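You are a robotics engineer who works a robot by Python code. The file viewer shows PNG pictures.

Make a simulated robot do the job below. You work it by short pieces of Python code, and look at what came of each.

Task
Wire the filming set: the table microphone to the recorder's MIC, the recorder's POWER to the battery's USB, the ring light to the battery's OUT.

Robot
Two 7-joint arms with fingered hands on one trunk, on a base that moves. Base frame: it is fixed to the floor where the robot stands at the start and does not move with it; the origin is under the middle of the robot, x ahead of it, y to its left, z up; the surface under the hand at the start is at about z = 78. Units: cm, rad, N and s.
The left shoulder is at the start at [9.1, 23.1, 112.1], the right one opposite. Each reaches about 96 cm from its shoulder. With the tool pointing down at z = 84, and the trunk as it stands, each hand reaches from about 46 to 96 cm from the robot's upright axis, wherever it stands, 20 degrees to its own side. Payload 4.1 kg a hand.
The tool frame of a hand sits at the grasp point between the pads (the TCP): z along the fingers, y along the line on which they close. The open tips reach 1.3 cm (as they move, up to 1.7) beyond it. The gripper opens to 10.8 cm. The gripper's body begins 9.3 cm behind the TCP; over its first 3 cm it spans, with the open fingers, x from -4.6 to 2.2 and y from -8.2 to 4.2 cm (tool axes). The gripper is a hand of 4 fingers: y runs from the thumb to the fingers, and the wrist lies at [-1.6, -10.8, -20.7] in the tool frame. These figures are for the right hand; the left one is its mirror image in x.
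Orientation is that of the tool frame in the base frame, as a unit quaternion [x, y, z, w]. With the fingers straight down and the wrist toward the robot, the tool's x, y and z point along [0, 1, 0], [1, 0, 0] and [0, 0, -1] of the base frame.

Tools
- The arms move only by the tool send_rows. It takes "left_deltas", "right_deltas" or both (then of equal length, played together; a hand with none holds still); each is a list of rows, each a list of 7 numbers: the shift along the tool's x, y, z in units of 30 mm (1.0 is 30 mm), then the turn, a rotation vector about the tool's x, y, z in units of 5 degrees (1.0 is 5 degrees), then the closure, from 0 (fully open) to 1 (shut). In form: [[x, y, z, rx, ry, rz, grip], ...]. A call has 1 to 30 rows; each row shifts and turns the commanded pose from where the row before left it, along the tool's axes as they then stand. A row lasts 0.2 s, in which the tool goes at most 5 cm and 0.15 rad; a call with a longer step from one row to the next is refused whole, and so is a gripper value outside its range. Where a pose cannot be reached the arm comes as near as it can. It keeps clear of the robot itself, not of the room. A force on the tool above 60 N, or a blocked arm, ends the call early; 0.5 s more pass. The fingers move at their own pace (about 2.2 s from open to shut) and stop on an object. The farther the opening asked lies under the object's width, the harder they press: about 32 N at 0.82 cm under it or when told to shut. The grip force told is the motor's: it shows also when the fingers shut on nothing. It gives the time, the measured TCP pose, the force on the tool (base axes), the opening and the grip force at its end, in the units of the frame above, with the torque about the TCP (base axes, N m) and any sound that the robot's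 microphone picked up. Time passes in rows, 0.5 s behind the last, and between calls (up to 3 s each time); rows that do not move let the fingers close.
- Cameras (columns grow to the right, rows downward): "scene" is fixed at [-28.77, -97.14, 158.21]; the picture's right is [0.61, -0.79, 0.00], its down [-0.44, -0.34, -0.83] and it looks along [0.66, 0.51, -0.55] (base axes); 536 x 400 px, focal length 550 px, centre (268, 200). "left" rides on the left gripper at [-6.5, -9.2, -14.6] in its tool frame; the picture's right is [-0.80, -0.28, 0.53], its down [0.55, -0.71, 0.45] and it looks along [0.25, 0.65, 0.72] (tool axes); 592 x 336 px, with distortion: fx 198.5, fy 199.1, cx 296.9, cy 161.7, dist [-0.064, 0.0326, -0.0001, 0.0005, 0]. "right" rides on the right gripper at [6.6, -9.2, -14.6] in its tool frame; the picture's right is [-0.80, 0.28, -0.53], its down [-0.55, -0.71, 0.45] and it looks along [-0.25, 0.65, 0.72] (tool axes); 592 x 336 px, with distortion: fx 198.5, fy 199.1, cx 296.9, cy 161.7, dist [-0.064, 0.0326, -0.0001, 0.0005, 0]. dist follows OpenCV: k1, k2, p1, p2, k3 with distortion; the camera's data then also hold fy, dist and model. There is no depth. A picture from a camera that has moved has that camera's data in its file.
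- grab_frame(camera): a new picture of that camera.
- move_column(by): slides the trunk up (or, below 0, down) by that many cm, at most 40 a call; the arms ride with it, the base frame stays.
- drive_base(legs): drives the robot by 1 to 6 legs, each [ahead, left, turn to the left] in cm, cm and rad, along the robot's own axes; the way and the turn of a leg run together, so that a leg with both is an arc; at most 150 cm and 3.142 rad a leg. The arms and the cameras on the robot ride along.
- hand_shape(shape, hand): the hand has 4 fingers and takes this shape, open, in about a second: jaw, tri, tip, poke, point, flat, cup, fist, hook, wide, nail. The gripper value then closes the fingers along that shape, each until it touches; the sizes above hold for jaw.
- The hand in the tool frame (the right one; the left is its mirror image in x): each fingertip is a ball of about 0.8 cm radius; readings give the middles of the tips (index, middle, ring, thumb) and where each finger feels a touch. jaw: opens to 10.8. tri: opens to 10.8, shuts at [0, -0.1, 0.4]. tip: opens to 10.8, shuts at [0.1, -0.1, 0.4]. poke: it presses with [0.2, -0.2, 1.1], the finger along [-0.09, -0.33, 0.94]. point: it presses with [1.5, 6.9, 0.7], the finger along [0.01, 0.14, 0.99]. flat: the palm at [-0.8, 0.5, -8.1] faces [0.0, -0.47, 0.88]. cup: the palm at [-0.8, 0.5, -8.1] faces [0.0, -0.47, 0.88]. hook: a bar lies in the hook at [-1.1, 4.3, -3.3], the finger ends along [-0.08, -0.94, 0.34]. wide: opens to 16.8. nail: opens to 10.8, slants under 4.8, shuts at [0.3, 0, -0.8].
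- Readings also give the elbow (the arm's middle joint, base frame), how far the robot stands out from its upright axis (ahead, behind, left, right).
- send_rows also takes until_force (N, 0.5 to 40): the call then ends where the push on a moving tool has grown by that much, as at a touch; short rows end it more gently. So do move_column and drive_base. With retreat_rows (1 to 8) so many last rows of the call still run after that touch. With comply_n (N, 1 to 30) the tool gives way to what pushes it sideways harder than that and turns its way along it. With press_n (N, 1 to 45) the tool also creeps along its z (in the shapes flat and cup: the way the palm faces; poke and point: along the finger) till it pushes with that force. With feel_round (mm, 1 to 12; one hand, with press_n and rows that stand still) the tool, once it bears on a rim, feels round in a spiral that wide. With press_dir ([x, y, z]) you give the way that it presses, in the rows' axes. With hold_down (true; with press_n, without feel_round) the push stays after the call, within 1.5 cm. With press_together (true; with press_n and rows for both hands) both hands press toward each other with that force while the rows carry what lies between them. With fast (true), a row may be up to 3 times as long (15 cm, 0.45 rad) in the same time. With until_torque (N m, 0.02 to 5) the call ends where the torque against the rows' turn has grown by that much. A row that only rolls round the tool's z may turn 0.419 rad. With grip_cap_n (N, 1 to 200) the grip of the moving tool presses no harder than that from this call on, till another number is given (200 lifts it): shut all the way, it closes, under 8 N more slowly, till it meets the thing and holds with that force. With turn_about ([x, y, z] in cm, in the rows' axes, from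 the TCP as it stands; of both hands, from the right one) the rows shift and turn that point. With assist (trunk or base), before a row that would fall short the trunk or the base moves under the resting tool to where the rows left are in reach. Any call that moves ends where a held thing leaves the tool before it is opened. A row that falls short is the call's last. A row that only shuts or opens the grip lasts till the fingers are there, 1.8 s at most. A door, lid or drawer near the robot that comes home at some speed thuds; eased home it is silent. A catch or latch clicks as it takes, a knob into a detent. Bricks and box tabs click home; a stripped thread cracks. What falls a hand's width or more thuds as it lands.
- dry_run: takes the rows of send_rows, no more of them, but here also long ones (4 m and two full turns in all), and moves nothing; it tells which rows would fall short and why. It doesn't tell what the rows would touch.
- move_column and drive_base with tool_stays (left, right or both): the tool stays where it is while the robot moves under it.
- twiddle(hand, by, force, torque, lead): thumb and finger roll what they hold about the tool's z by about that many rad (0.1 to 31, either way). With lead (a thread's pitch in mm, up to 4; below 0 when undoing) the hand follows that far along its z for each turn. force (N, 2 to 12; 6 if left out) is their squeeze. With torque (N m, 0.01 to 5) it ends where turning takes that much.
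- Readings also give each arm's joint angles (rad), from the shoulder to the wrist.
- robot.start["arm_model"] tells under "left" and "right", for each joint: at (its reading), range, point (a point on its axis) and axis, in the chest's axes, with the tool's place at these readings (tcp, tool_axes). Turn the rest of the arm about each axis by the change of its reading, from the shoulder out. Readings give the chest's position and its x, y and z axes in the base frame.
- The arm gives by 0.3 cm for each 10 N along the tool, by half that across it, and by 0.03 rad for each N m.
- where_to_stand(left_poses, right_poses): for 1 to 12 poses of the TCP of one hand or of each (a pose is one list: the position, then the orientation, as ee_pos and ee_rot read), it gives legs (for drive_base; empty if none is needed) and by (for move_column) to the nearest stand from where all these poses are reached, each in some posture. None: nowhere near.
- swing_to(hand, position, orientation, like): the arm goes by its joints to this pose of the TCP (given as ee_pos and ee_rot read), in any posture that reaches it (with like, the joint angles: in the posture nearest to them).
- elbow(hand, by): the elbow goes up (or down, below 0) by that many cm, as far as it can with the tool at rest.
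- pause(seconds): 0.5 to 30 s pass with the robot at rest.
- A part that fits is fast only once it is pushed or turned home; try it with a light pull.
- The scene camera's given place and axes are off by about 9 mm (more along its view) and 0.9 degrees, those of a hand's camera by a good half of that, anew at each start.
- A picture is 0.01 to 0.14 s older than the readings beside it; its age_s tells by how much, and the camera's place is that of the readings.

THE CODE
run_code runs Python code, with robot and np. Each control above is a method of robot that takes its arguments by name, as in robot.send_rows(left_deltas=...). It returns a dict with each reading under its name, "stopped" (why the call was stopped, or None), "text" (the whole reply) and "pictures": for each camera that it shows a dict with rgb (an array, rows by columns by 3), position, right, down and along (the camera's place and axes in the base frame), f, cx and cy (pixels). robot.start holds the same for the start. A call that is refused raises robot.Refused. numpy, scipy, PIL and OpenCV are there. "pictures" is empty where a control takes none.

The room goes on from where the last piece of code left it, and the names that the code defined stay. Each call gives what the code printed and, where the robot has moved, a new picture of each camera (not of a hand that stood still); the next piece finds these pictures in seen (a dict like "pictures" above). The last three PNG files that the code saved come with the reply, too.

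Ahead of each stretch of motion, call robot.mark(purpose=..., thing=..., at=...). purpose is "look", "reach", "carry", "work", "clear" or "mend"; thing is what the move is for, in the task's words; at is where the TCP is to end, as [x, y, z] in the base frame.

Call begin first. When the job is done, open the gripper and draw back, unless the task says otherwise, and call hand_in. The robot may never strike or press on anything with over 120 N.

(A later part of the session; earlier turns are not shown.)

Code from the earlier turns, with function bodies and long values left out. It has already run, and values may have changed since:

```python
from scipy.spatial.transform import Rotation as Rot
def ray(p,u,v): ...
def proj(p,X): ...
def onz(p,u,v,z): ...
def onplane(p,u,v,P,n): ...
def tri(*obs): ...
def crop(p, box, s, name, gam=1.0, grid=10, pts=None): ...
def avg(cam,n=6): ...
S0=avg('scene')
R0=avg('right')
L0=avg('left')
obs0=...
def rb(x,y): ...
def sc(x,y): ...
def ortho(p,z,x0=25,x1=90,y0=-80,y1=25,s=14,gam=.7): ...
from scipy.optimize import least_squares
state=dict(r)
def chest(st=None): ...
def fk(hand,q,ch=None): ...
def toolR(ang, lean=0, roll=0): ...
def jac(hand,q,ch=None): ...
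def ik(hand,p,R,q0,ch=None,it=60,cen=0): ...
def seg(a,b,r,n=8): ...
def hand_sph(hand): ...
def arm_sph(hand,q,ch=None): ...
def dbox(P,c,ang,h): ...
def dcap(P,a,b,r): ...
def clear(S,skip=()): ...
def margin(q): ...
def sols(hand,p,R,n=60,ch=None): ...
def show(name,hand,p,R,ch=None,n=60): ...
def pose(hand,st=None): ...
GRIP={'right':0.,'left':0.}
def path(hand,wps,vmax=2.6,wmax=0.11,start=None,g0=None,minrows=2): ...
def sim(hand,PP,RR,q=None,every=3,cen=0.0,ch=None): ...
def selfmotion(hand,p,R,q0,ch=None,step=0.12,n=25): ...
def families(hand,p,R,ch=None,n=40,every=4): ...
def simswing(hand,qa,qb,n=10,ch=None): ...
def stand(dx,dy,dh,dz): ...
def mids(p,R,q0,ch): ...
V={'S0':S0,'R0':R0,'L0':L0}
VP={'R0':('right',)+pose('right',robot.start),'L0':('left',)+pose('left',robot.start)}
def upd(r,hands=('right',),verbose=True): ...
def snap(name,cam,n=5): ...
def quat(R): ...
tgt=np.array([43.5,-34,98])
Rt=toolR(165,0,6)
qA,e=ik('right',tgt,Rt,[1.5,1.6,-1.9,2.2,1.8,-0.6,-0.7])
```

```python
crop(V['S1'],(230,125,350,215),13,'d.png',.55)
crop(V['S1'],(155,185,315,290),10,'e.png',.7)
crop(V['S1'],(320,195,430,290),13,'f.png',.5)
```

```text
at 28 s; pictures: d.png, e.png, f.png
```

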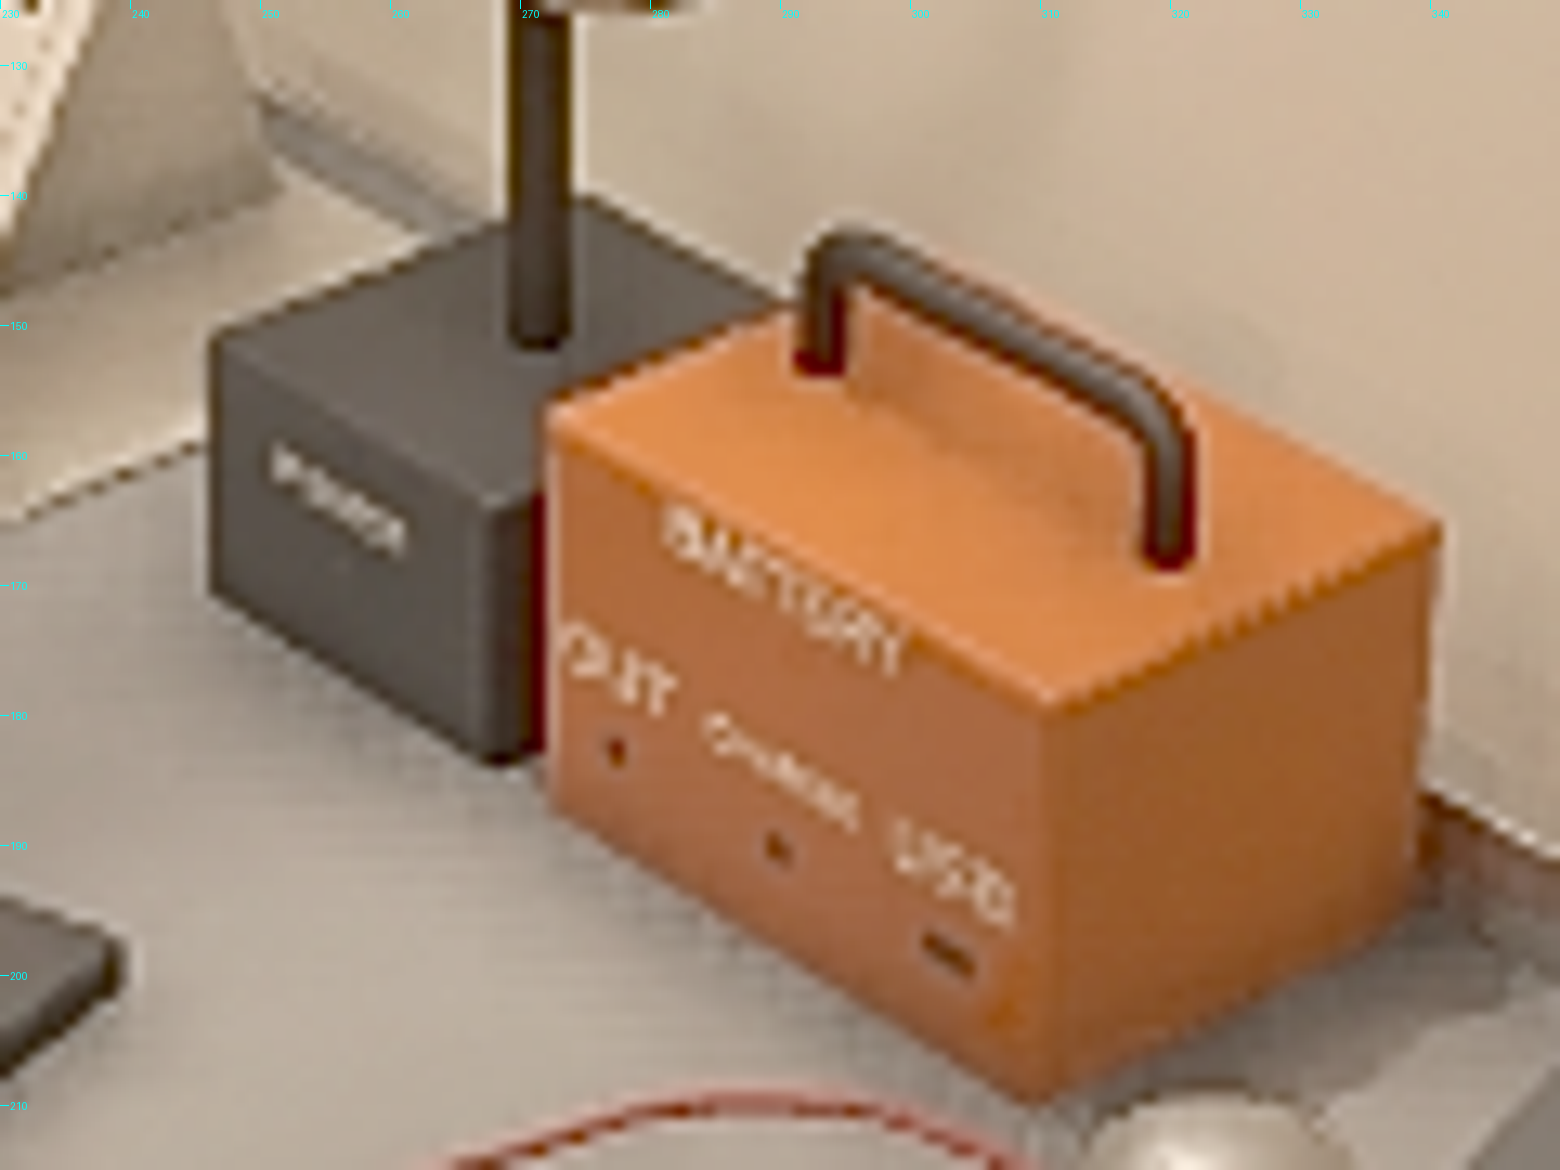

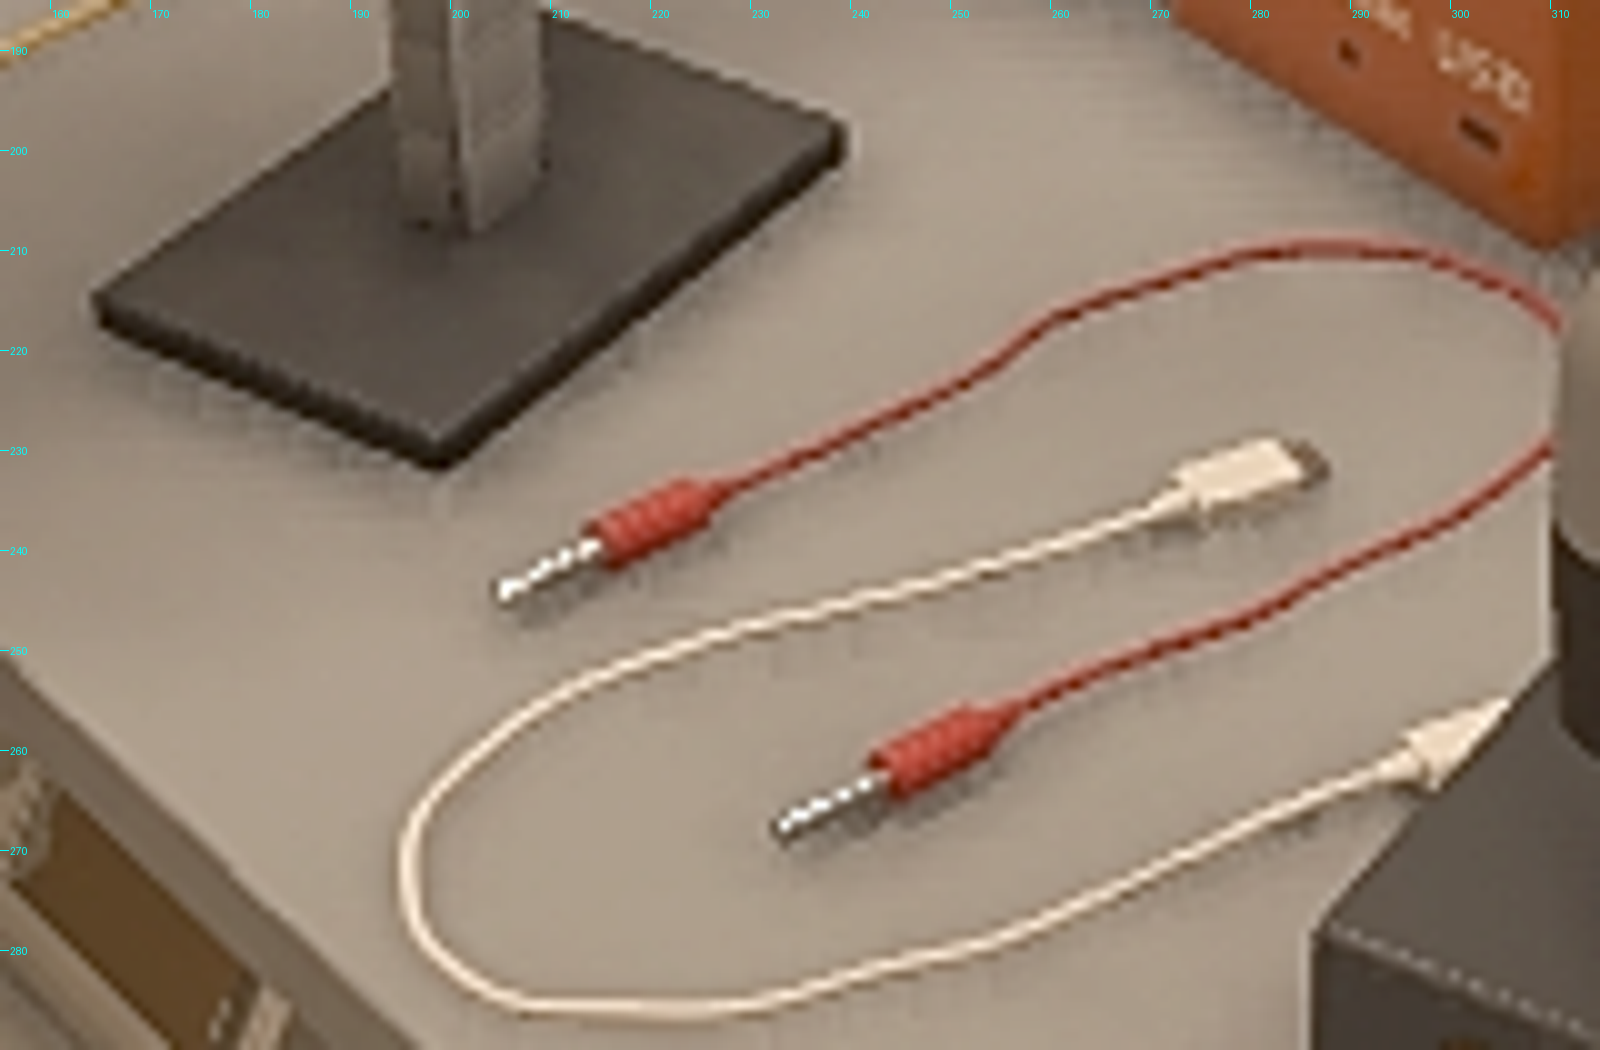

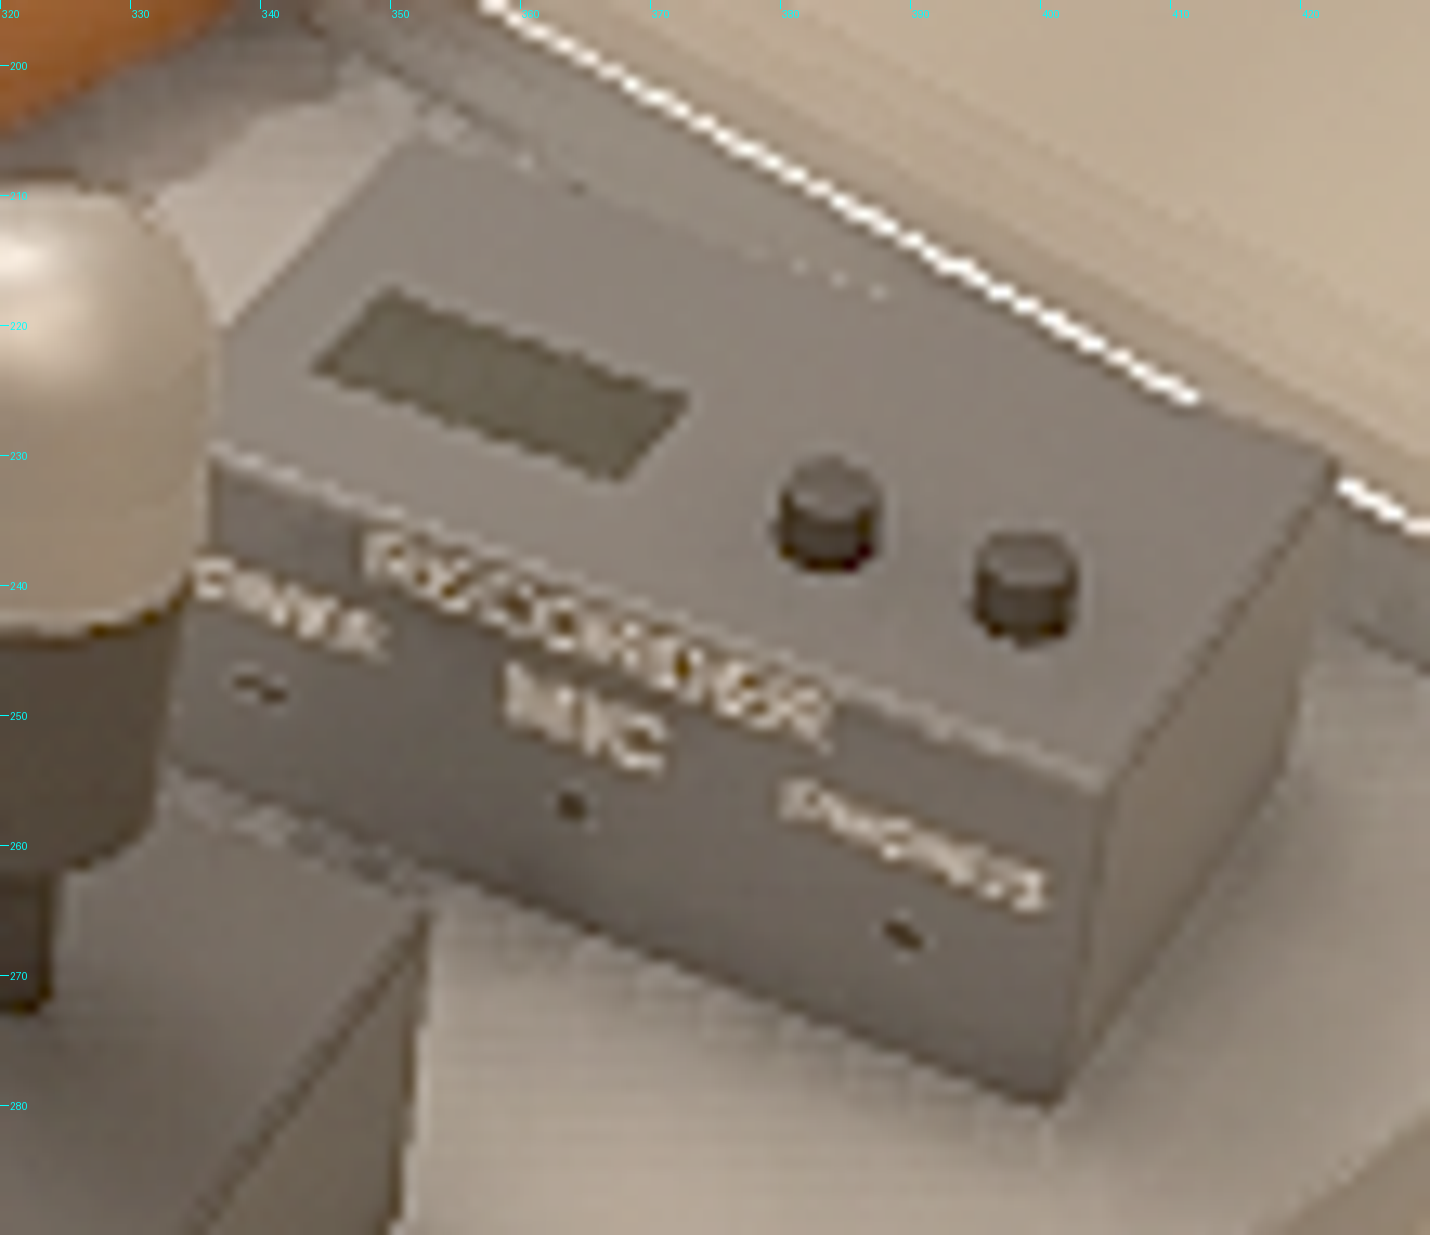

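```python
OB={}
def add(view,org,s,**kw):
    for k,(x,y) in kw.items(): OB.setdefault(view,{})[k]=(org[0]+x/s,org[1]+y/s)
for k,o in obs0.items():
    for c,uv in o.items():
        kk={'plateC':'pBR'}.get(k,k)
        if kk in('knob1','knob2'): continue
        OB.setdefault(c+'0',{})[kk]=uv
add('S0',(230,125),13,bFTL=(548,408),bFBL=(552,805),bFTR=(1050,703),bFBR=(1043,1110),bBTR=(1443,522),bBBR=(1412,905),bOUT=(617,751),bCHG=(776,848),bUSB=(947,956),lFTL=(210,335),lFBL=(212,595),lFTR=(497,503),lFBR=(497,772),lBTL=(590,193),lPOW=(340,575))
add('S0',(320,195),13,rFTR=(1103,780),rFBR=(1052,1110),rBTR=(1340,462),rBTL=(418,135),rBBR=(1283,775),rPOW=(260,688),rMIC=(571,806),rPHO=(903,936),dsp1=(310,372),dsp2=(617,486),dsp3=(692,397),dsp4=(387,285),mBTR=(432,908))
add('S0',(155,185),10,pFL=(90,295),pFR=(440,440),pBR=(848,125),red1=(497,594),red2=(774,830))
add('S0',(270,220),10,mFBR=(585,992),mBBR=(808,690),mOUT=(370,818))
add('S0',(0,0),1,brdF=(102.2,172.0),brdB=(167.8,148.3),y2tip=(176.8,155.8))
add('R1',(0,40),5,pFL=(97,632),pFR=(440,748),pBR=(706,508),pBL=(488,393),bFTL=(887,337),bFBL=(880,430),bFTR=(1078,515),bFBR=(1050,587),bBTR=(1196,432),bBTL=(1027,273),bOUT=(906,436),bCHG=(964,492),bUSB=(1023,548),lFTL=(738,236),lFBL=(742,302),lFTR=(862,348),lFBR=(860,411),rFBL=(1132,832),rFBR=(1380,953),rFTR=(1428,932),rBTL=(1238,654),rFTL=(1163,803),dsp1=(1216,770),dsp2=(1307,816),dsp3=(1321,777),dsp4=(1233,734),mFTL=(990,1178),mFBL=(970,1182),mFTR=(1187,1240),mBTL=(1094,950),red1=(483,864),red2=(677,1023),cardF=(588,265),y1tip=(425,257),y2tip=(215,102))
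add('R2',(200,30),5,pFL=(361,416),pFR=(326,632),bFBR=(765,1152),bFTR=(953,1155),bBTR=(1139,1251),bUSB=(815,1087),red1=(228,714),red2=(71,996),brdF=(513,100),brdB=(765,303),y2tip=(755,345))
add('L1',(290,120),5,bFTL=(613,379),bFBL=(632,434),bFTR=(982,268),bFBR=(948,347),bBTR=(835,76),lFTL=(392,463),lFBL=(424,493),lFTR=(580,407),lFBR=(595,441),rFBL=(1258,217),rFTL=(1338,146),pBL=(512,761),pBR=(716,646),cardF=(346,603),y1tip=(319,713))
add('R0',(180,130),8,rFBL=(530,447),rFTL=(615,358),mBTL=(484,648),mBBL=(398,718),dsp4=(749,229))
add('R0',(0,0),1,pFR=(56.5,151),pBL=(73.4,62),bBTL=(220,47))
add('L0',(0,0),1,pBL=(375,269),bBTL=(380,119.5))
# box: front-centre x,y, yaw, width, depth, height
BOX0={'b':[70,-28.8,-12.5,14.7,10,9.3],'l':[73.1,-15.2,-13,9.6,10,6.3],'r':[57.7,-57.6,3,17,10,7.3],'m':[38.7,-55.1,6,9.5,10,6.4]}
SOCK0={'bOUT':[5,2.6],'bCHG':[0,2.6],'bUSB':[-5,2.6],'lPOW':[0,2.6],'rPOW':[5.8,2.6],'rMIC':[0,2.6],'rPHO':[-5.8,2.6],'mOUT':[0,2.6]}
def boxpt(b,zt,f,l,h):
    a=np.radians(b[2]); return np.array([b[0]+f*np.cos(a)-l*np.sin(a),b[1]+f*np.sin(a)+l*np.cos(a),zt+h])
def iscorner(k): return len(k)==4 and k[0] in 'blrm' and k[1] in 'FB' and k[2] in 'TB' and k[3] in 'LR'
def corr(p,off,vo=None):
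    q=dict(p); M=np.stack([p['right'],p['down'],p['along']],1); M=Rot.from_matrix(M).as_matrix()
    pos=p['position']+M@off[:3]; M=M@Rot.from_rotvec(off[3:6]).as_matrix()
    if vo is not None: pos=pos+vo[:3]; M=Rot.from_rotvec(vo[3:]).as_matrix()@M
    q.update(position=pos,right=M[:,0],down=M[:,1],along=M[:,2]); return q
CAL={};EXTRA=[];FREE0={}
def BA(sig=0.5,verbose=True):
    views=list(OB); names=sorted({k for v in OB.values() for k in v})
    free=[k for k in names if not iscorner(k) and k not in SOCK0 and (sum(k in OB[v] for v in views)>1)]
    x0=[];idx={}
    def reg(k,v): idx[k]=slice(len(x0),len(x0)+len(v)); x0.extend(v)
    for c in 'SRL': reg('cam'+c,list(CAL.get('cam'+c,np.zeros(6))))
    for v in views:
        if v[0]!='S': reg('v'+v,list(CAL.get('v'+v,np.zeros(6))))
    reg('zt',[78.7])
    for k,b in BOX0.items(): reg(k,list(CAL.get(k,b)))
    for k,b in SOCK0.items(): reg(k,list(CAL.get(k,b)))
    for k in free: reg(k,list(tri(*[(V[v],*OB[v][k]) for v in views if k in OB[v]])[0]))
    def pt(x,k):
        zt=x[idx['zt']][0]
        if k in SOCK0: s=x[idx[k]]; return boxpt(x[idx[k[0]]],zt,0,s[0],s[1])
        if iscorner(k):
            b=x[idx[k[0]]]; return boxpt(b,zt,0 if k[1]=='F' else b[4],b[3]/2*(1 if k[3]=='L' else -1),b[5] if k[2]=='T' else 0)
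        return x[idx[k]]
    use={v:[k for k in OB[v] if k in idx or iscorner(k)] for v in views}
    def res(x,det=False):
        out=[];D={}
        PT={k:pt(x,k) for k in names if k in idx or iscorner(k)}
        for v in views:
            p=corr(V[v],x[idx['cam'+v[0]]],x[idx['v'+v]] if v[0]!='S' else None)
            e=proj(p,np.array([PT[k] for k in use[v]]))-np.array([OB[v][k] for k in use[v]]); D[v]=e; out.append(e.ravel()/sig)
            if v[0]!='S': out.append(x[idx['v'+v]]/np.array([.08]*3+[.0015]*3))
        out.append(x[idx['camS']]/np.array([.45,.45,.7,.009,.009,.009]))
        for c in 'RL': out.append(x[idx['cam'+c]]/np.array([.3]*3+[.005]*3))
        g=lambda k:x[idx[k]]
        out.append(np.array([g('mOUT')[0]/.1,g('lPOW')[0]/.1,(g('mOUT')[1]-g('rMIC')[1])/.2,(g('lPOW')[1]-g('bOUT')[1])/.2]))
        for f in EXTRA: out.append(np.atleast_1d(f(g,PT)))
        return D if det else np.concatenate(out)
    s=least_squares(res,np.array(x0,float),loss='soft_l1',x_scale='jac'); x=s.x
    for k in idx: CAL[k]=x[idx[k]].copy()
    CAL['PT']={k:pt(x,k) for k in names if k in idx or iscorner(k)}
    if verbose:
        sd=np.sqrt(np.diag(np.linalg.pinv(s.jac.T@s.jac)))
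        D=res(x,True)
        for v in views: print(v,'rms %.2f'%np.sqrt((D[v]**2).mean()),[(k,e.round(1).tolist()) for k,e in zip(use[v],D[v]) if np.abs(e).max()>1.1],(x[idx['v'+v]][:3] if v[0]!='S' else ''))
        for k in ['camS','camR','camL']: print(k,x[idx[k]][:3],np.degrees(x[idx[k]][3:]),'sd',sd[idx[k]][:3])
        for k in ['zt']+list(BOX0): print(k,x[idx[k]],'sd',sd[idx[k]])
        for k in SOCK0: print(k,CAL['PT'][k],CAL[k])
        print({k:CAL['PT'][k].round(2).tolist() for k in free})
def cv(name): # calibrated view
    return corr(V[name],CAL['cam'+name[0]],CAL.get('v'+name))
BA()
```

```text
S0 rms 1.96 [('bFBR', [-1.2, 0.1]), ('rPOW', [5.5, 0.2]), ('rMIC', [4.4, -0.1]), ('rPHO', [2.2, 0.1]), ('bBBR', [-0.3, 1.3]), ('rFTR', [-0.4, 1.8]), ('rBTR', [0.2, 12.6]), ('rBBR', [0.1, 10.9]), ('mBBR', [-0.0, -1.3])] 
R0 rms 3.48 [('bFBR', [-1.1, 0.9]), ('rPOW', [-0.3, -9.4]), ('rMIC', [-0.1, -5.8]), ('rPHO', [-0.3, -1.8]), ('rBTL', [-0.3, -1.9]), ('rFBL', [0.7, -18.9]), ('rFTL', [-0.3, -19.9]), ('mBBL', [1.1, -0.2])] [-0.   -0.02  0.  ]
L0 rms 0.50 [('bUSB', [-1.5, -0.2]), ('lPOW', [0.1, -1.2])] [ 0.   -0.05 -0.02]
R1 rms 2.73 [('bFBR', [-0.9, 1.2]), ('rFBL', [1.5, -15.1]), ('rBTL', [-0.3, -1.7]), ('rFTL', [1.0, -16.7])] [ 0.    0.01 -0.09]
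R2 rms 0.56 [('pFR', [1.7, -0.3]), ('y2tip', [-1.3, 0.1])] [-0.    0.02  0.05]
L1 rms 8.99 [('rFBL', [23.1, 23.4]), ('rFTL', [26.3, 25.5])] [-0.    0.05  0.04]
camS [ 0.38  0.23 -0.41] [-0.02 -0.06  0.01] sd [0.39 0.36 0.53]
camR [-0.04 -0.02  0.51] [ 0.04 -0.47  0.03] sd [0.16 0.17 0.26]
camL [-0.21 -0.11 -0.19] [0.19 0.21 0.19] sd [0.28 0.23 0.28]
zt [78.66] sd [0.4]
b [ 69.98 -28.84 -12.73  14.65  10.59   9.35] sd [0.25 0.19 0.31 0.1  0.1  0.1 ]
l [ 73.2  -15.29 -12.69   9.6   10.64   6.3 ] sd [0.28 0.24 0.5  0.1  0.24 0.11]
r [ 60.38 -56.34  -9.72  19.86   6.8    6.3 ] sd [0.46 0.23 2.12 0.49 0.44 0.25]
m [ 39.01 -55.25   5.78   9.62  10.57   6.26] sd [0.13 0.14 0.35 0.09 0.1  0.13]
bOUT [ 71.09 -23.92  81.05] [5.04 2.39]
bCHG [ 69.99 -28.8   81.16] [0.04 2.49]
bUSB [ 68.91 -33.59  81.12] [-4.86  2.45]
lPOW [ 73.23 -15.14  81.02] [0.16 2.35]
rPOW [ 61.3  -50.96  78.24] [ 5.45 -0.42]
rMIC [ 60.2  -57.4   79.58] [-1.08  0.92]
rPHO [ 59.15 -63.56  80.53] [-7.33  1.87]
mOUT [ 39.01 -55.21  80.71] [0.03 2.05]
{'brdB': [69.74, 16.71, 78.65], 'brdF': [48.98, 21.8, 78.22], 'cardF': [71.1, -3.47, 78.05], 'dsp1': [60.6, -50.35, 85.43], 'dsp2': [60.95, -56.24, 85.53], 'dsp3': [63.73, -56.01, 85.6], 'dsp4': [63.2, -50.22, 85.72], 'pBL': [60.55, -7.71, 79.42], 'pBR': [61.28, -18.87, 79.29], 'pFL': [44.11, -8.79, 79.21], 'pFR': [45.1, -19.85, 79.17], 'red1': [41.9, -24.56, 78.82], 'red2': [39.44, -35.3, 78.89], 'wh1': [57.85, -36.59, 78.69], 'y1tip': [66.29, 0.64, 78.48], 'y2tip': [67.26, 10.2, 79.53]}
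at 28 s; pictures: none, as the robot has not moved
```

```python
import inspect
_ls=least_squares
def least_squares(f,x0,**kw):
    s=_ls(f,x0,method='lm'); 
    s2=_ls(f,s.x,loss='soft_l1',f_scale=1.5,max_nfev=30); return s2
CAL={}
BA()
```

```text
S0 rms 1.91 [('bFBR', [-1.3, 0.1]), ('rPOW', [5.3, 0.3]), ('rMIC', [4.2, -0.2]), ('rPHO', [2.0, 0.1]), ('bBBR', [-0.4, 1.3]), ('rFTR', [-0.5, 1.8]), ('rBTR', [0.2, 12.3]), ('rBBR', [0.2, 10.4]), ('mBBR', [0.0, -1.5])] 
R0 rms 3.43 [('bFBR', [-1.1, 1.1]), ('rPOW', [-0.4, -9.2]), ('rMIC', [-0.1, -5.7]), ('rPHO', [-0.5, -1.7]), ('rBTL', [-0.3, -1.9]), ('rFBL', [0.6, -18.7]), ('rFTL', [-0.4, -19.6]), ('mBBL', [1.2, -0.2])] [ 0.   -0.02  0.  ]
L0 rms 0.51 [('bUSB', [-1.4, -0.3]), ('lPOW', [0.1, -1.1])] [ 0.   -0.06 -0.03]
R1 rms 2.70 [('bFBR', [-0.9, 1.4]), ('rFBL', [1.4, -14.9]), ('rBTL', [-0.3, -1.7]), ('rFTL', [0.9, -16.4])] [ 0.    0.01 -0.1 ]
R2 rms 0.57 [('pFR', [1.6, -0.3]), ('bBTR', [0.1, 1.1]), ('y2tip', [-1.3, 0.0])] [-0.01  0.02  0.06]
L1 rms 8.67 [('rFBL', [21.8, 23.0]), ('rFTL', [24.6, 25.2])] [-0.01  0.07  0.06]
camS [ 0.45  0.21 -0.33] [-0.03 -0.1   0.02] sd [0.37 0.34 0.48]
camR [-0.07 -0.01  0.5 ] [ 0.05 -0.48  0.  ] sd [0.16 0.17 0.23]
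camL [-0.3  -0.08 -0.27] [0.23 0.37 0.31] sd [0.27 0.22 0.26]
zt [78.74] sd [0.37]
b [ 69.83 -28.86 -12.81  14.64  10.55   9.36] sd [0.23 0.18 0.29 0.09 0.09 0.09]
l [ 73.07 -15.33 -12.79   9.6   10.6    6.29] sd [0.26 0.23 0.47 0.09 0.23 0.09]
r [ 60.29 -56.29  -9.51  19.8    6.88   6.24] sd [0.37 0.21 1.65 0.39 0.36 0.21]
m [ 38.99 -55.22   5.79   9.62  10.54   6.21] sd [0.13 0.13 0.34 0.08 0.09 0.12]
bOUT [ 70.95 -23.95  81.13] [5.04 2.39]
bCHG [ 69.84 -28.83  81.26] [0.04 2.52]
bUSB [ 68.75 -33.61  81.23] [-4.87  2.49]
lPOW [ 73.11 -15.17  81.08] [0.16 2.34]
rPOW [ 61.19 -50.92  78.28] [ 5.44 -0.46]
rMIC [ 60.11 -57.35  79.64] [-1.08  0.9 ]
rPHO [ 59.08 -63.49  80.54] [-7.3  1.8]
mOUT [ 38.99 -55.18  80.68] [0.04 1.94]
{'brdB': [69.77, 16.83, 78.59], 'brdF': [48.94, 21.82, 78.23], 'cardF': [71.01, -3.5, 78.1], 'dsp1': [60.56, -50.32, 85.43], 'dsp2': [60.91, -56.2, 85.54], 'dsp3': [63.7, -55.97, 85.6], 'dsp4': [63.17, -50.18, 85.72], 'pBL': [60.47, -7.71, 79.43], 'pBR': [61.17, -18.89, 79.37], 'pFL': [44.06, -8.82, 79.26], 'pFR': [45.04, -19.88, 79.22], 'red1': [41.86, -24.57, 78.86], 'red2': [39.41, -35.3, 78.94], 'wh1': [57.81, -36.56, 78.71], 'y1tip': [66.22, 0.62, 78.51], 'y2tip': [67.16, 10.13, 79.6]}
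at 28 s; pictures: none, as the robot has not moved
```

```python
for k in sorted({k for v in OB.values() for k in v if k[0]=='r'}):
    o=[(cv(v),*OB[v][k]) for v in OB if k in OB[v]]
    print(k,[v for v in OB if k in OB[v]],tri(*o) if len(o)>1 else '', CAL['PT'].get(k))
print(BOX0)
```

```text
rBBR ['S0']  [ 65.44 -67.19  78.74]
rBTL ['S0', 'R0', 'R1'] (array([ 68.09, -47.96,  85.26]), [0.08, 0.08, 0.02]) [ 68.71 -47.66  84.98]
rBTR ['S0']  [ 65.44 -67.19  84.98]
rFBL ['R0', 'R1', 'L1'] (array([ 64.69, -50.71,  68.46]), [1.71, 3.3, 5.0]) [ 61.92 -46.52  78.74]
rFBR ['S0', 'R0', 'R1'] (array([ 58.8 , -66.2 ,  78.44]), [0.04, 0.09, 0.09]) [ 58.65 -66.05  78.74]
rFTL ['R0', 'R1', 'L1'] (array([ 64.71, -50.8 ,  76.06]), [1.41, 3.39, 4.76]) [ 61.92 -46.52  84.98]
rFTR ['S0', 'R1'] (array([ 58.6 , -66.09,  85.48]), [0.04, 0.04]) [ 58.65 -66.05  84.98]
rMIC ['S0', 'R0'] (array([ 57.88, -57.41,  81.11]), [0.04, 0.04]) [ 60.11 -57.35  79.64]
rPHO ['S0', 'R0'] (array([ 58.29, -63.41,  81.13]), [0.08, 0.08]) [ 59.08 -63.49  80.54]
rPOW ['S0', 'R0'] (array([ 57.49, -51.53,  81.01]), [0.02, 0.02]) [ 61.19 -50.92  78.28]
red1 ['S0', 'R0', 'R1', 'R2'] (array([ 41.85, -24.59,  78.87]), [0.02, 0.06, 0.07, 0.04]) [ 41.86 -24.57  78.86]
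red2 ['S0', 'R0', 'R1', 'R2'] (array([ 39.39, -35.29,  78.95]), [0.06, 0.06, 0.03, 0.03]) [ 39.41 -35.3   78.94]
{'b': [70, -28.8, -12.5, 14.7, 10, 9.3], 'l': [73.1, -15.2, -13, 9.6, 10, 6.3], 'r': [57.7, -57.6, 3, 17, 10, 7.3], 'm': [38.7, -55.1, 6, 9.5, 10, 6.4]}
at 28 s; pictures: none, as the robot has not moved
```

```python
OB['L1']['rBBL']=OB['L1'].pop('rFBL'); OB['L1']['rBTL']=OB['L1'].pop('rFTL')
CAL={}; BA()
```

```text
S0 rms 0.31 [] 
R0 rms 0.32 [] [ 0.   -0.02 -0.  ]
L0 rms 0.43 [('lPOW', [0.1, -1.3])] [-0.   -0.03  0.02]
R1 rms 0.32 [] [-0.01  0.01 -0.03]
R2 rms 0.49 [('pFR', [1.6, -0.2])] [0.   0.03 0.03]
L1 rms 0.33 [] [ 0.02  0.02 -0.01]
camS [ 0.12  0.14 -0.71] [0.   0.12 0.11] sd [0.32 0.31 0.45]
camR [ 0.14 -0.08  0.33] [-0.05 -0.4   0.21] sd [0.15 0.16 0.2 ]
camL [-0.02 -0.31  0.01] [ 0.05 -0.16 -0.18] sd [0.22 0.23 0.22]
zt [78.68] sd [0.32]
b [ 70.41 -28.86 -12.52  14.66  10.68   9.24] sd [0.21 0.17 0.26 0.08 0.09 0.08]
l [ 73.55 -15.3  -12.54   9.6   10.74   6.3 ] sd [0.24 0.21 0.44 0.08 0.22 0.09]
r [ 58.09 -57.6    3.55  17.57  10.54   6.83] sd [0.17 0.16 0.33 0.11 0.11 0.09]
m [ 38.98 -55.33   5.58   9.64  10.6    6.4 ] sd [0.12 0.13 0.32 0.08 0.09 0.11]
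bOUT [ 71.51 -23.93  80.98] [5.05 2.3 ]
bCHG [ 70.42 -28.84  81.05] [0.02 2.37]
bUSB [ 69.35 -33.64  80.99] [-4.91  2.31]
lPOW [ 73.58 -15.14  80.98] [0.16 2.3 ]
rPOW [ 57.72 -51.68  80.98] [5.93 2.3 ]
rMIC [ 58.09 -57.59  81.07] [0.01 2.39]
rPHO [ 58.46 -63.62  81.12] [-6.02  2.44]
mOUT [ 38.97 -55.32  81.02] [0.01 2.34]
{'brdB': [69.84, 16.42, 78.97], 'brdF': [49.2, 21.73, 78.44], 'cardF': [71.33, -3.55, 78.22], 'dsp1': [60.62, -50.51, 85.59], 'dsp2': [60.93, -56.41, 85.71], 'dsp3': [63.74, -56.2, 85.77], 'dsp4': [63.23, -50.39, 85.88], 'pBL': [60.76, -7.84, 79.69], 'pBR': [61.6, -18.89, 79.33], 'pFL': [44.29, -8.74, 79.33], 'pFR': [45.22, -19.85, 79.3], 'red1': [42.01, -24.55, 78.94], 'red2': [39.51, -35.31, 79.0], 'wh1': [57.95, -36.7, 78.83], 'y1tip': [66.44, 0.44, 78.8], 'y2tip': [67.61, 10.24, 79.67]}
at 28 s; pictures: none, as the robot has not moved
```

```python
def go(hand,wps,vmax=2.6,wmax=0.11,extra=0,check=False,start=None,**kw):
    rows,PP,RR=path(hand,wps,vmax,wmax,start=start)
    rows+= [[0,0,0,0,0,0,rows[-1][6]]]*extra
    if check: return sim(hand,PP,RR)
    for i in range(0,len(rows),30):
        r=robot.send_rows(**{hand+'_deltas':rows[i:i+30]},**kw)
        if r['stopped']: break
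    GRIP[hand]=wps[-1][2]; CMD[hand]=(PP[-1],RR[-1])
    return upd(r,(hand,))
CMD={}
p2=cv('R2'); 
a=onz(p2,200+153/5,30+1035/5,78.95); b=onz(p2,200+232/5,30+1072/5,78.95); t=onz(p2,200+71/5,30+996/5,78.95)
print(a,b,t,np.degrees(np.arctan2(*(t-b)[[1,0]])))
c=(a+b)/2
go('right',[([c[0],c[1]+.3,83.0],toolR(168,0,6),.76)],extra=2)
snap('R3','right');snap('S3','scene',2)
crop(V['R3'],(180,110,380,290),7,'a.png',.7)
crop(V['S3'],(190,170,350,310),8,'b.png',.7)
```

```text
[ 42.33 -35.94  78.95] [ 45.14 -36.59  78.95] [ 39.54 -35.29  78.95] 166.92820003317033
t 32.5 stopped: None
right pos [ 43.78 -36.14  83.03] head 168.1 x [-0.98  0.21  0.01] z [-0.03 -0.1  -0.99] F [-0.5, 0.2, 0.9] T [0.01, -0.02, 0.0] w 2.54 ff 0.1
   q [ 1.15  1.46 -1.9   2.12  1.71 -0.35 -0.79] ('mic', 5.2) ('mic', 6.3) elbow [25.32, -58.51, 130.72] tips [0.18, 2.05, -0.68] [-0.01, -2.14, -0.85]
   | left_mean force: [0.23, -0.06, -0.06]
   | right_mean force: [-0.03, -0.06, -0.09]
   | right joints allow a turn about the tool's z of: [0.0, -3.665]
at 32 s; pictures: scene, right, a.png, b.png
```

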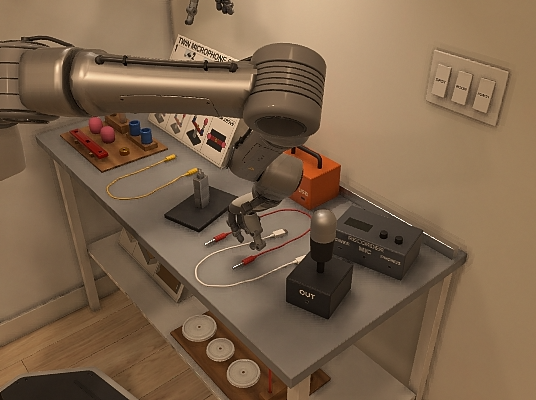

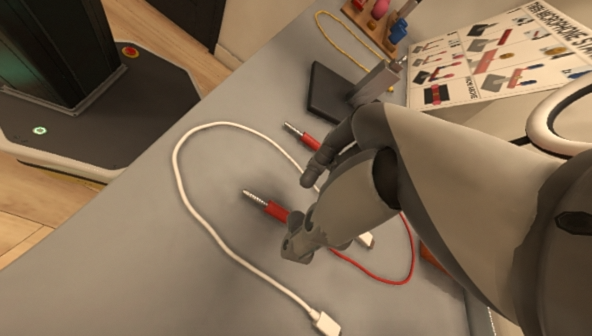

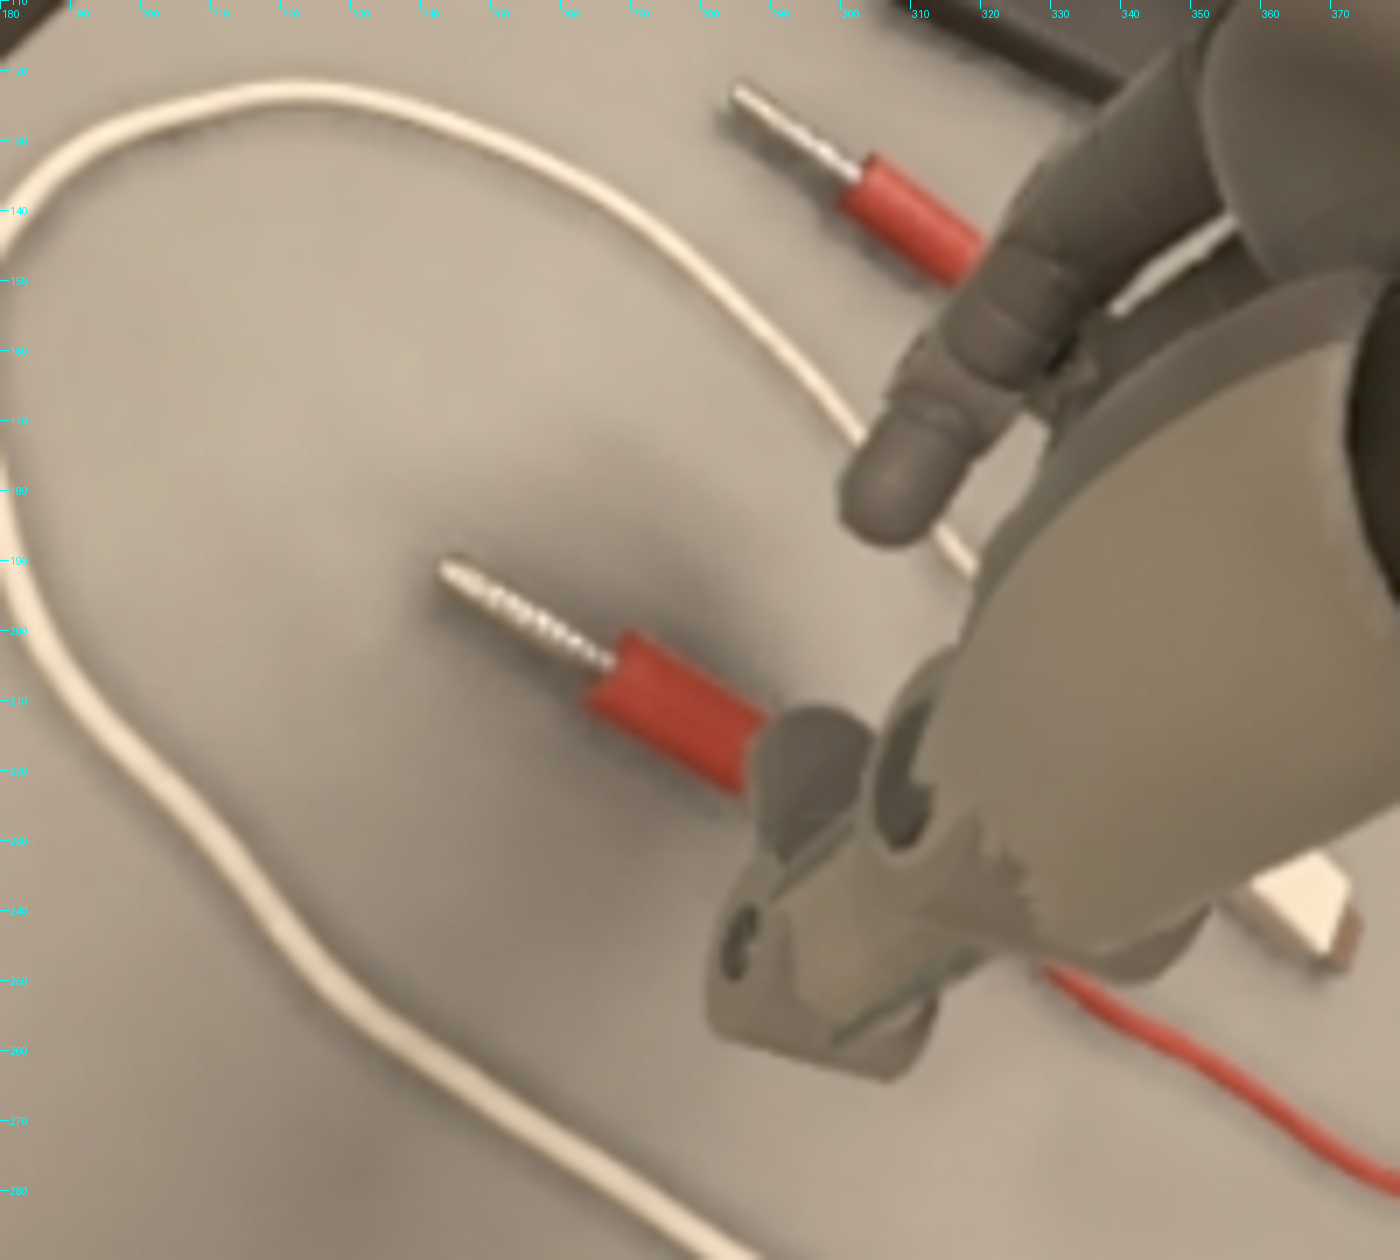

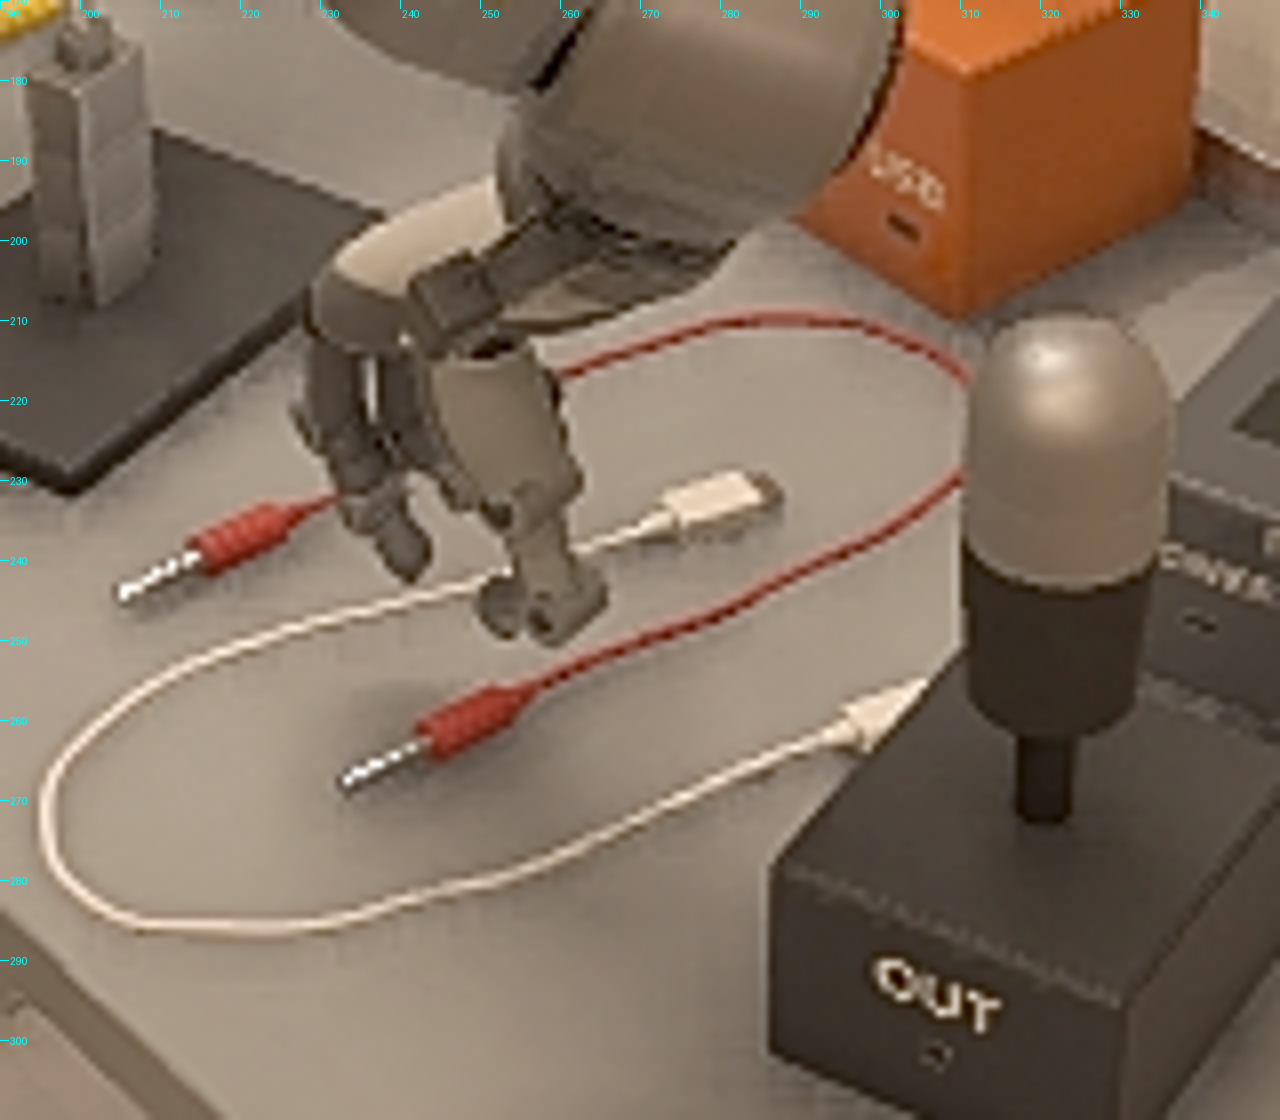

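```python
add('R3',(180,110),7,red1=(731,88),red2=(438,563))
BA(verbose=False)
print(CAL['PT']['red1'],CAL['PT']['red2'],CAL['camR'],CAL['zt'])
p3=cv('R3'); zz=CAL['PT']['red2'][2]
a=onz(p3,180+610/7,110+664/7,zz); t=onz(p3,180+438/7,110+563/7,zz); e1=onz(p3,180+630/7,110+629/7,zz);e2=onz(p3,180+584/7,110+703/7,zz)
print(a,t,np.linalg.norm(a-t),np.linalg.norm(e1-e2),np.degrees(np.arctan2(*(t-a)[[1,0]])))
wps2=[([44,-36,88],toolR(165,0,6),1),([48,-37,93],toolR(100,0,5),1),([52,-42,93],toolR(30,0,0),1),([53.5,-51,88],toolR(3),1),([53.5,-57.6,81.5],toolR(3),1)]
rows,PP,RR=path('right',wps2,4,.17); print(len(rows)); print(robot.dry_run(right_deltas=rows[:30])['text'])
wps3=[([44,-36,88],toolR(175,0,6),1),([48,-37,93],toolR(240,0,15),1),([52,-42,93],toolR(320,0,0),1),([53.5,-51,88],toolR(363),1),([53.5,-57.6,81.5],toolR(363),1)]
rows,PP,RR=path('right',wps3,4,.18); print(len(rows)); print(robot.dry_run(right_deltas=rows[:30])['text']); sim('right',PP,RR)
```

```text
[ 42.05 -24.47  78.74] [ 39.54 -35.28  78.97] [ 0.13 -0.1   0.33 -0.   -0.01  0.  ] [78.62]
[ 42.43 -35.85  78.97] [ 39.55 -35.26  78.97] 2.934070357172274 1.3456591255537431 168.43245679794708
27
every row is in reach
right fingertips at the last pose, as now bent (base frame): [[53.7, -59.6, 82.3], [52.3, -57.1, 86.6], [50.6, -56.8, 87.5], [53.3, -55.4, 82.4]]
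29
right hand would fall short: row 21, 22, 23, 24, 25 (row 21: joint 7 at its end (1 is at the shoulder); short by 1.0 cm and 0.122 rad; another posture of the arm reaches the last pose; with assist the robot looks for a place from which the rows are in reach)
right fingertips at the last pose, as now bent (base frame): [[53.7, -59.6, 82.3], [52.3, -57.2, 86.6], [50.6, -56.8, 87.5], [53.3, -55.4, 82.4]]
3 [ 44.1 -36.   88.4] [ 1.23  1.52 -1.8   2.14  1.91 -0.55 -1.04] 0.0 ('mic', 8.0) ('mic', 8.6) [ 24. -59. 133.]
6 [ 45.4 -36.2  91.3] [ 1.29  1.47 -1.73  2.1   2.   -0.85 -1.4 ] 0.0 ('mic', 11.9) ('mic', 8.8) [ 26. -58. 134.]
9 [ 47.3 -36.7  92.8] [ 1.35  1.4  -1.71  2.06  1.97 -1.07 -1.71] 0.0 ('mic', 15.2) ('mic', 10.1) [ 29. -56. 134.]
12 [ 48.7 -37.4  93. ] [ 1.37  1.32 -1.72  2.    1.93 -1.27 -2.05] 0.0 ('mic', 17.3) ('mic', 12.7) [ 32. -54. 134.]
15 [ 50.1 -38.6  93. ] [ 1.39  1.23 -1.74  1.93  1.87 -1.47 -2.41] 0.0 ('ring', 15.5) ('mic', 11.3) [ 34. -52. 133.]
18 [ 51.3 -40.5  93. ] [ 1.41  1.18 -1.79  1.92  1.72 -1.59 -2.77] 0.0 ('ring', 13.6) ('mic', 8.7) [ 35. -51. 133.]
21 [ 52.4 -43.2  92.7] [ 1.81  1.   -2.47  2.06  1.53 -1.2  -2.89] 2.76 ('ring', 17.0) ('mic', 6.7) [ 39. -44. 141.]
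24 [ 53.4 -48.9  89.4] [ 1.6   1.13 -2.47  2.11  0.93 -1.28 -2.89] 5.94 ('mic', 11.7) ('mic', 2.4) [ 37. -49. 136.]
27 [ 53.5 -55.6  83.7] [ 1.37  1.21 -2.47  1.93  0.55 -1.13 -2.89] 7.38 ('mic', 2.9) ('mic', -1.5) [ 33. -53. 131.]
29 [ 53.5 -57.6  81.5] [ 1.31  1.21 -2.47  1.84  0.48 -1.03 -2.89] 7.23 ('mic', 0.2) ('micbase', -2.3) [ 33. -54. 129.]
at 32 s; pictures: scene
```

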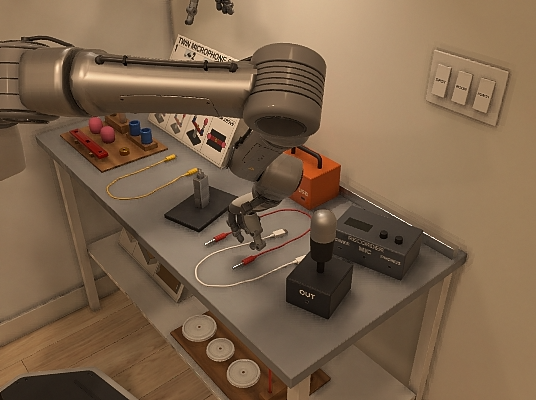

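```python
robot.mark(purpose='reach',thing='microphone cable plug',at=[43.9,-36.2,78.6])
go('right',[([43.9,-36.2,79.3],toolR(168.3,0,6),.76)],vmax=1.2)
r=upd(robot.send_rows(right_deltas=[[0,0,0,0,0,0,.76]]*5,press_n=3))
print(r['text'])
snap('R4','right',3)
crop(V['R4'],(220,130,360,270),8,'a.png',.6)
```

```text
t 33.9 stopped: None
right pos [ 43.84 -36.04  79.36] head 168.2 x [-0.98  0.21  0.  ] z [-0.02 -0.1  -0.99] F [0.5, 0.6, 0.3] T [0.01, -0.01, 0.04] w 2.54 ff 0.0
   q [ 1.13  1.39 -1.95  2.05  1.66 -0.27 -0.78] ('mic', 3.4) ('mic', 6.0) elbow [27.01, -57.6, 128.53] tips [0.18, 2.05, -0.68] [-0.01, -2.14, -0.85]
   | right joints allow a turn about the tool's z of: [0.0, -3.665]
t 35.3 stopped: None
right pos [ 43.78 -36.11  78.72] head 168.2 x [-0.98  0.21  0.  ] z [-0.02 -0.1  -0.99] F [-0.6, 0.1, 0.6] T [0.0, 0.01, -0.04] w 2.54 ff 0.0
   q [ 1.12  1.38 -1.95  2.04  1.67 -0.27 -0.79] ('mic', 3.0) ('mic', 5.9) elbow [27.19, -57.41, 128.22] tips [0.18, 2.05, -0.68] [-0.01, -2.14, -0.85]
   | left_mean force: [-0.09, -0.21, 0.27]
   | right_mean force: [-0.03, -0.19, -0.03]
   | right joints allow a turn about the tool's z of: [0.0, -3.665]
time: 35.3
left_ee_pos: [64.49, -9.37, 124.28]
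left_ee_rot: [0.707, 0.707, 0.0, -0.001]
left_contact_force: [0.6, 0.4, 0.8]
left_mean force: [-0.09, -0.21, 0.27]
left_torque: [0.0, -0.03, 0.01]
left_width: 10.76
left_finger_force: 0.1
left_shape: jaw
left_fingertips: [[-0.84, 6.12, 0.37], [1.0, 6.25, 0.43], [2.71, 6.27, 0.04], [0.71, -6.13, 0.27]]
left_joint angles: [1.906, 0.531, -1.309, 1.347, -1.813, 1.461, -1.902]
left_elbow: [44.84, 24.76, 144.22]
right_ee_pos: [43.78, -36.11, 78.72]
right_ee_rot: [0.103, 0.993, -0.053, -0.006]
right_contact_force: [-0.6, 0.1, 0.6]
right_mean force: [-0.03, -0.19, -0.03]
right_torque: [0.0, 0.01, -0.04]
right_width: 2.54
right_finger_force: 0.0
right_shape: nail
right_fingertips: [[0.18, 2.05, -0.68], [-0.98, -0.38, -5.15], [-2.71, -0.79, -6.01], [-0.01, -2.14, -0.85]]
right_joint angles: [1.117, 1.379, -1.95, 2.042, 1.665, -0.267, -0.785]
right_elbow: [27.19, -57.41, 128.22]
right joints allow a turn about the tool's z of: [0.0, -3.665]
trunk travel left (down, up): [-78.0, 16.0]
robot x, y, heading: [-0.06, -0.35, 0.001]
stands out: [72.7, 28.9, 31.8, 66.1]
chest position: [0.56, -0.26, 127.1]
chest axes: [[1.0, 0.0, -0.0041], [0.0, 1.0, 0.0019], [0.0041, -0.0019, 1.0]]
at 35 s; pictures: scene, right, a.png
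```

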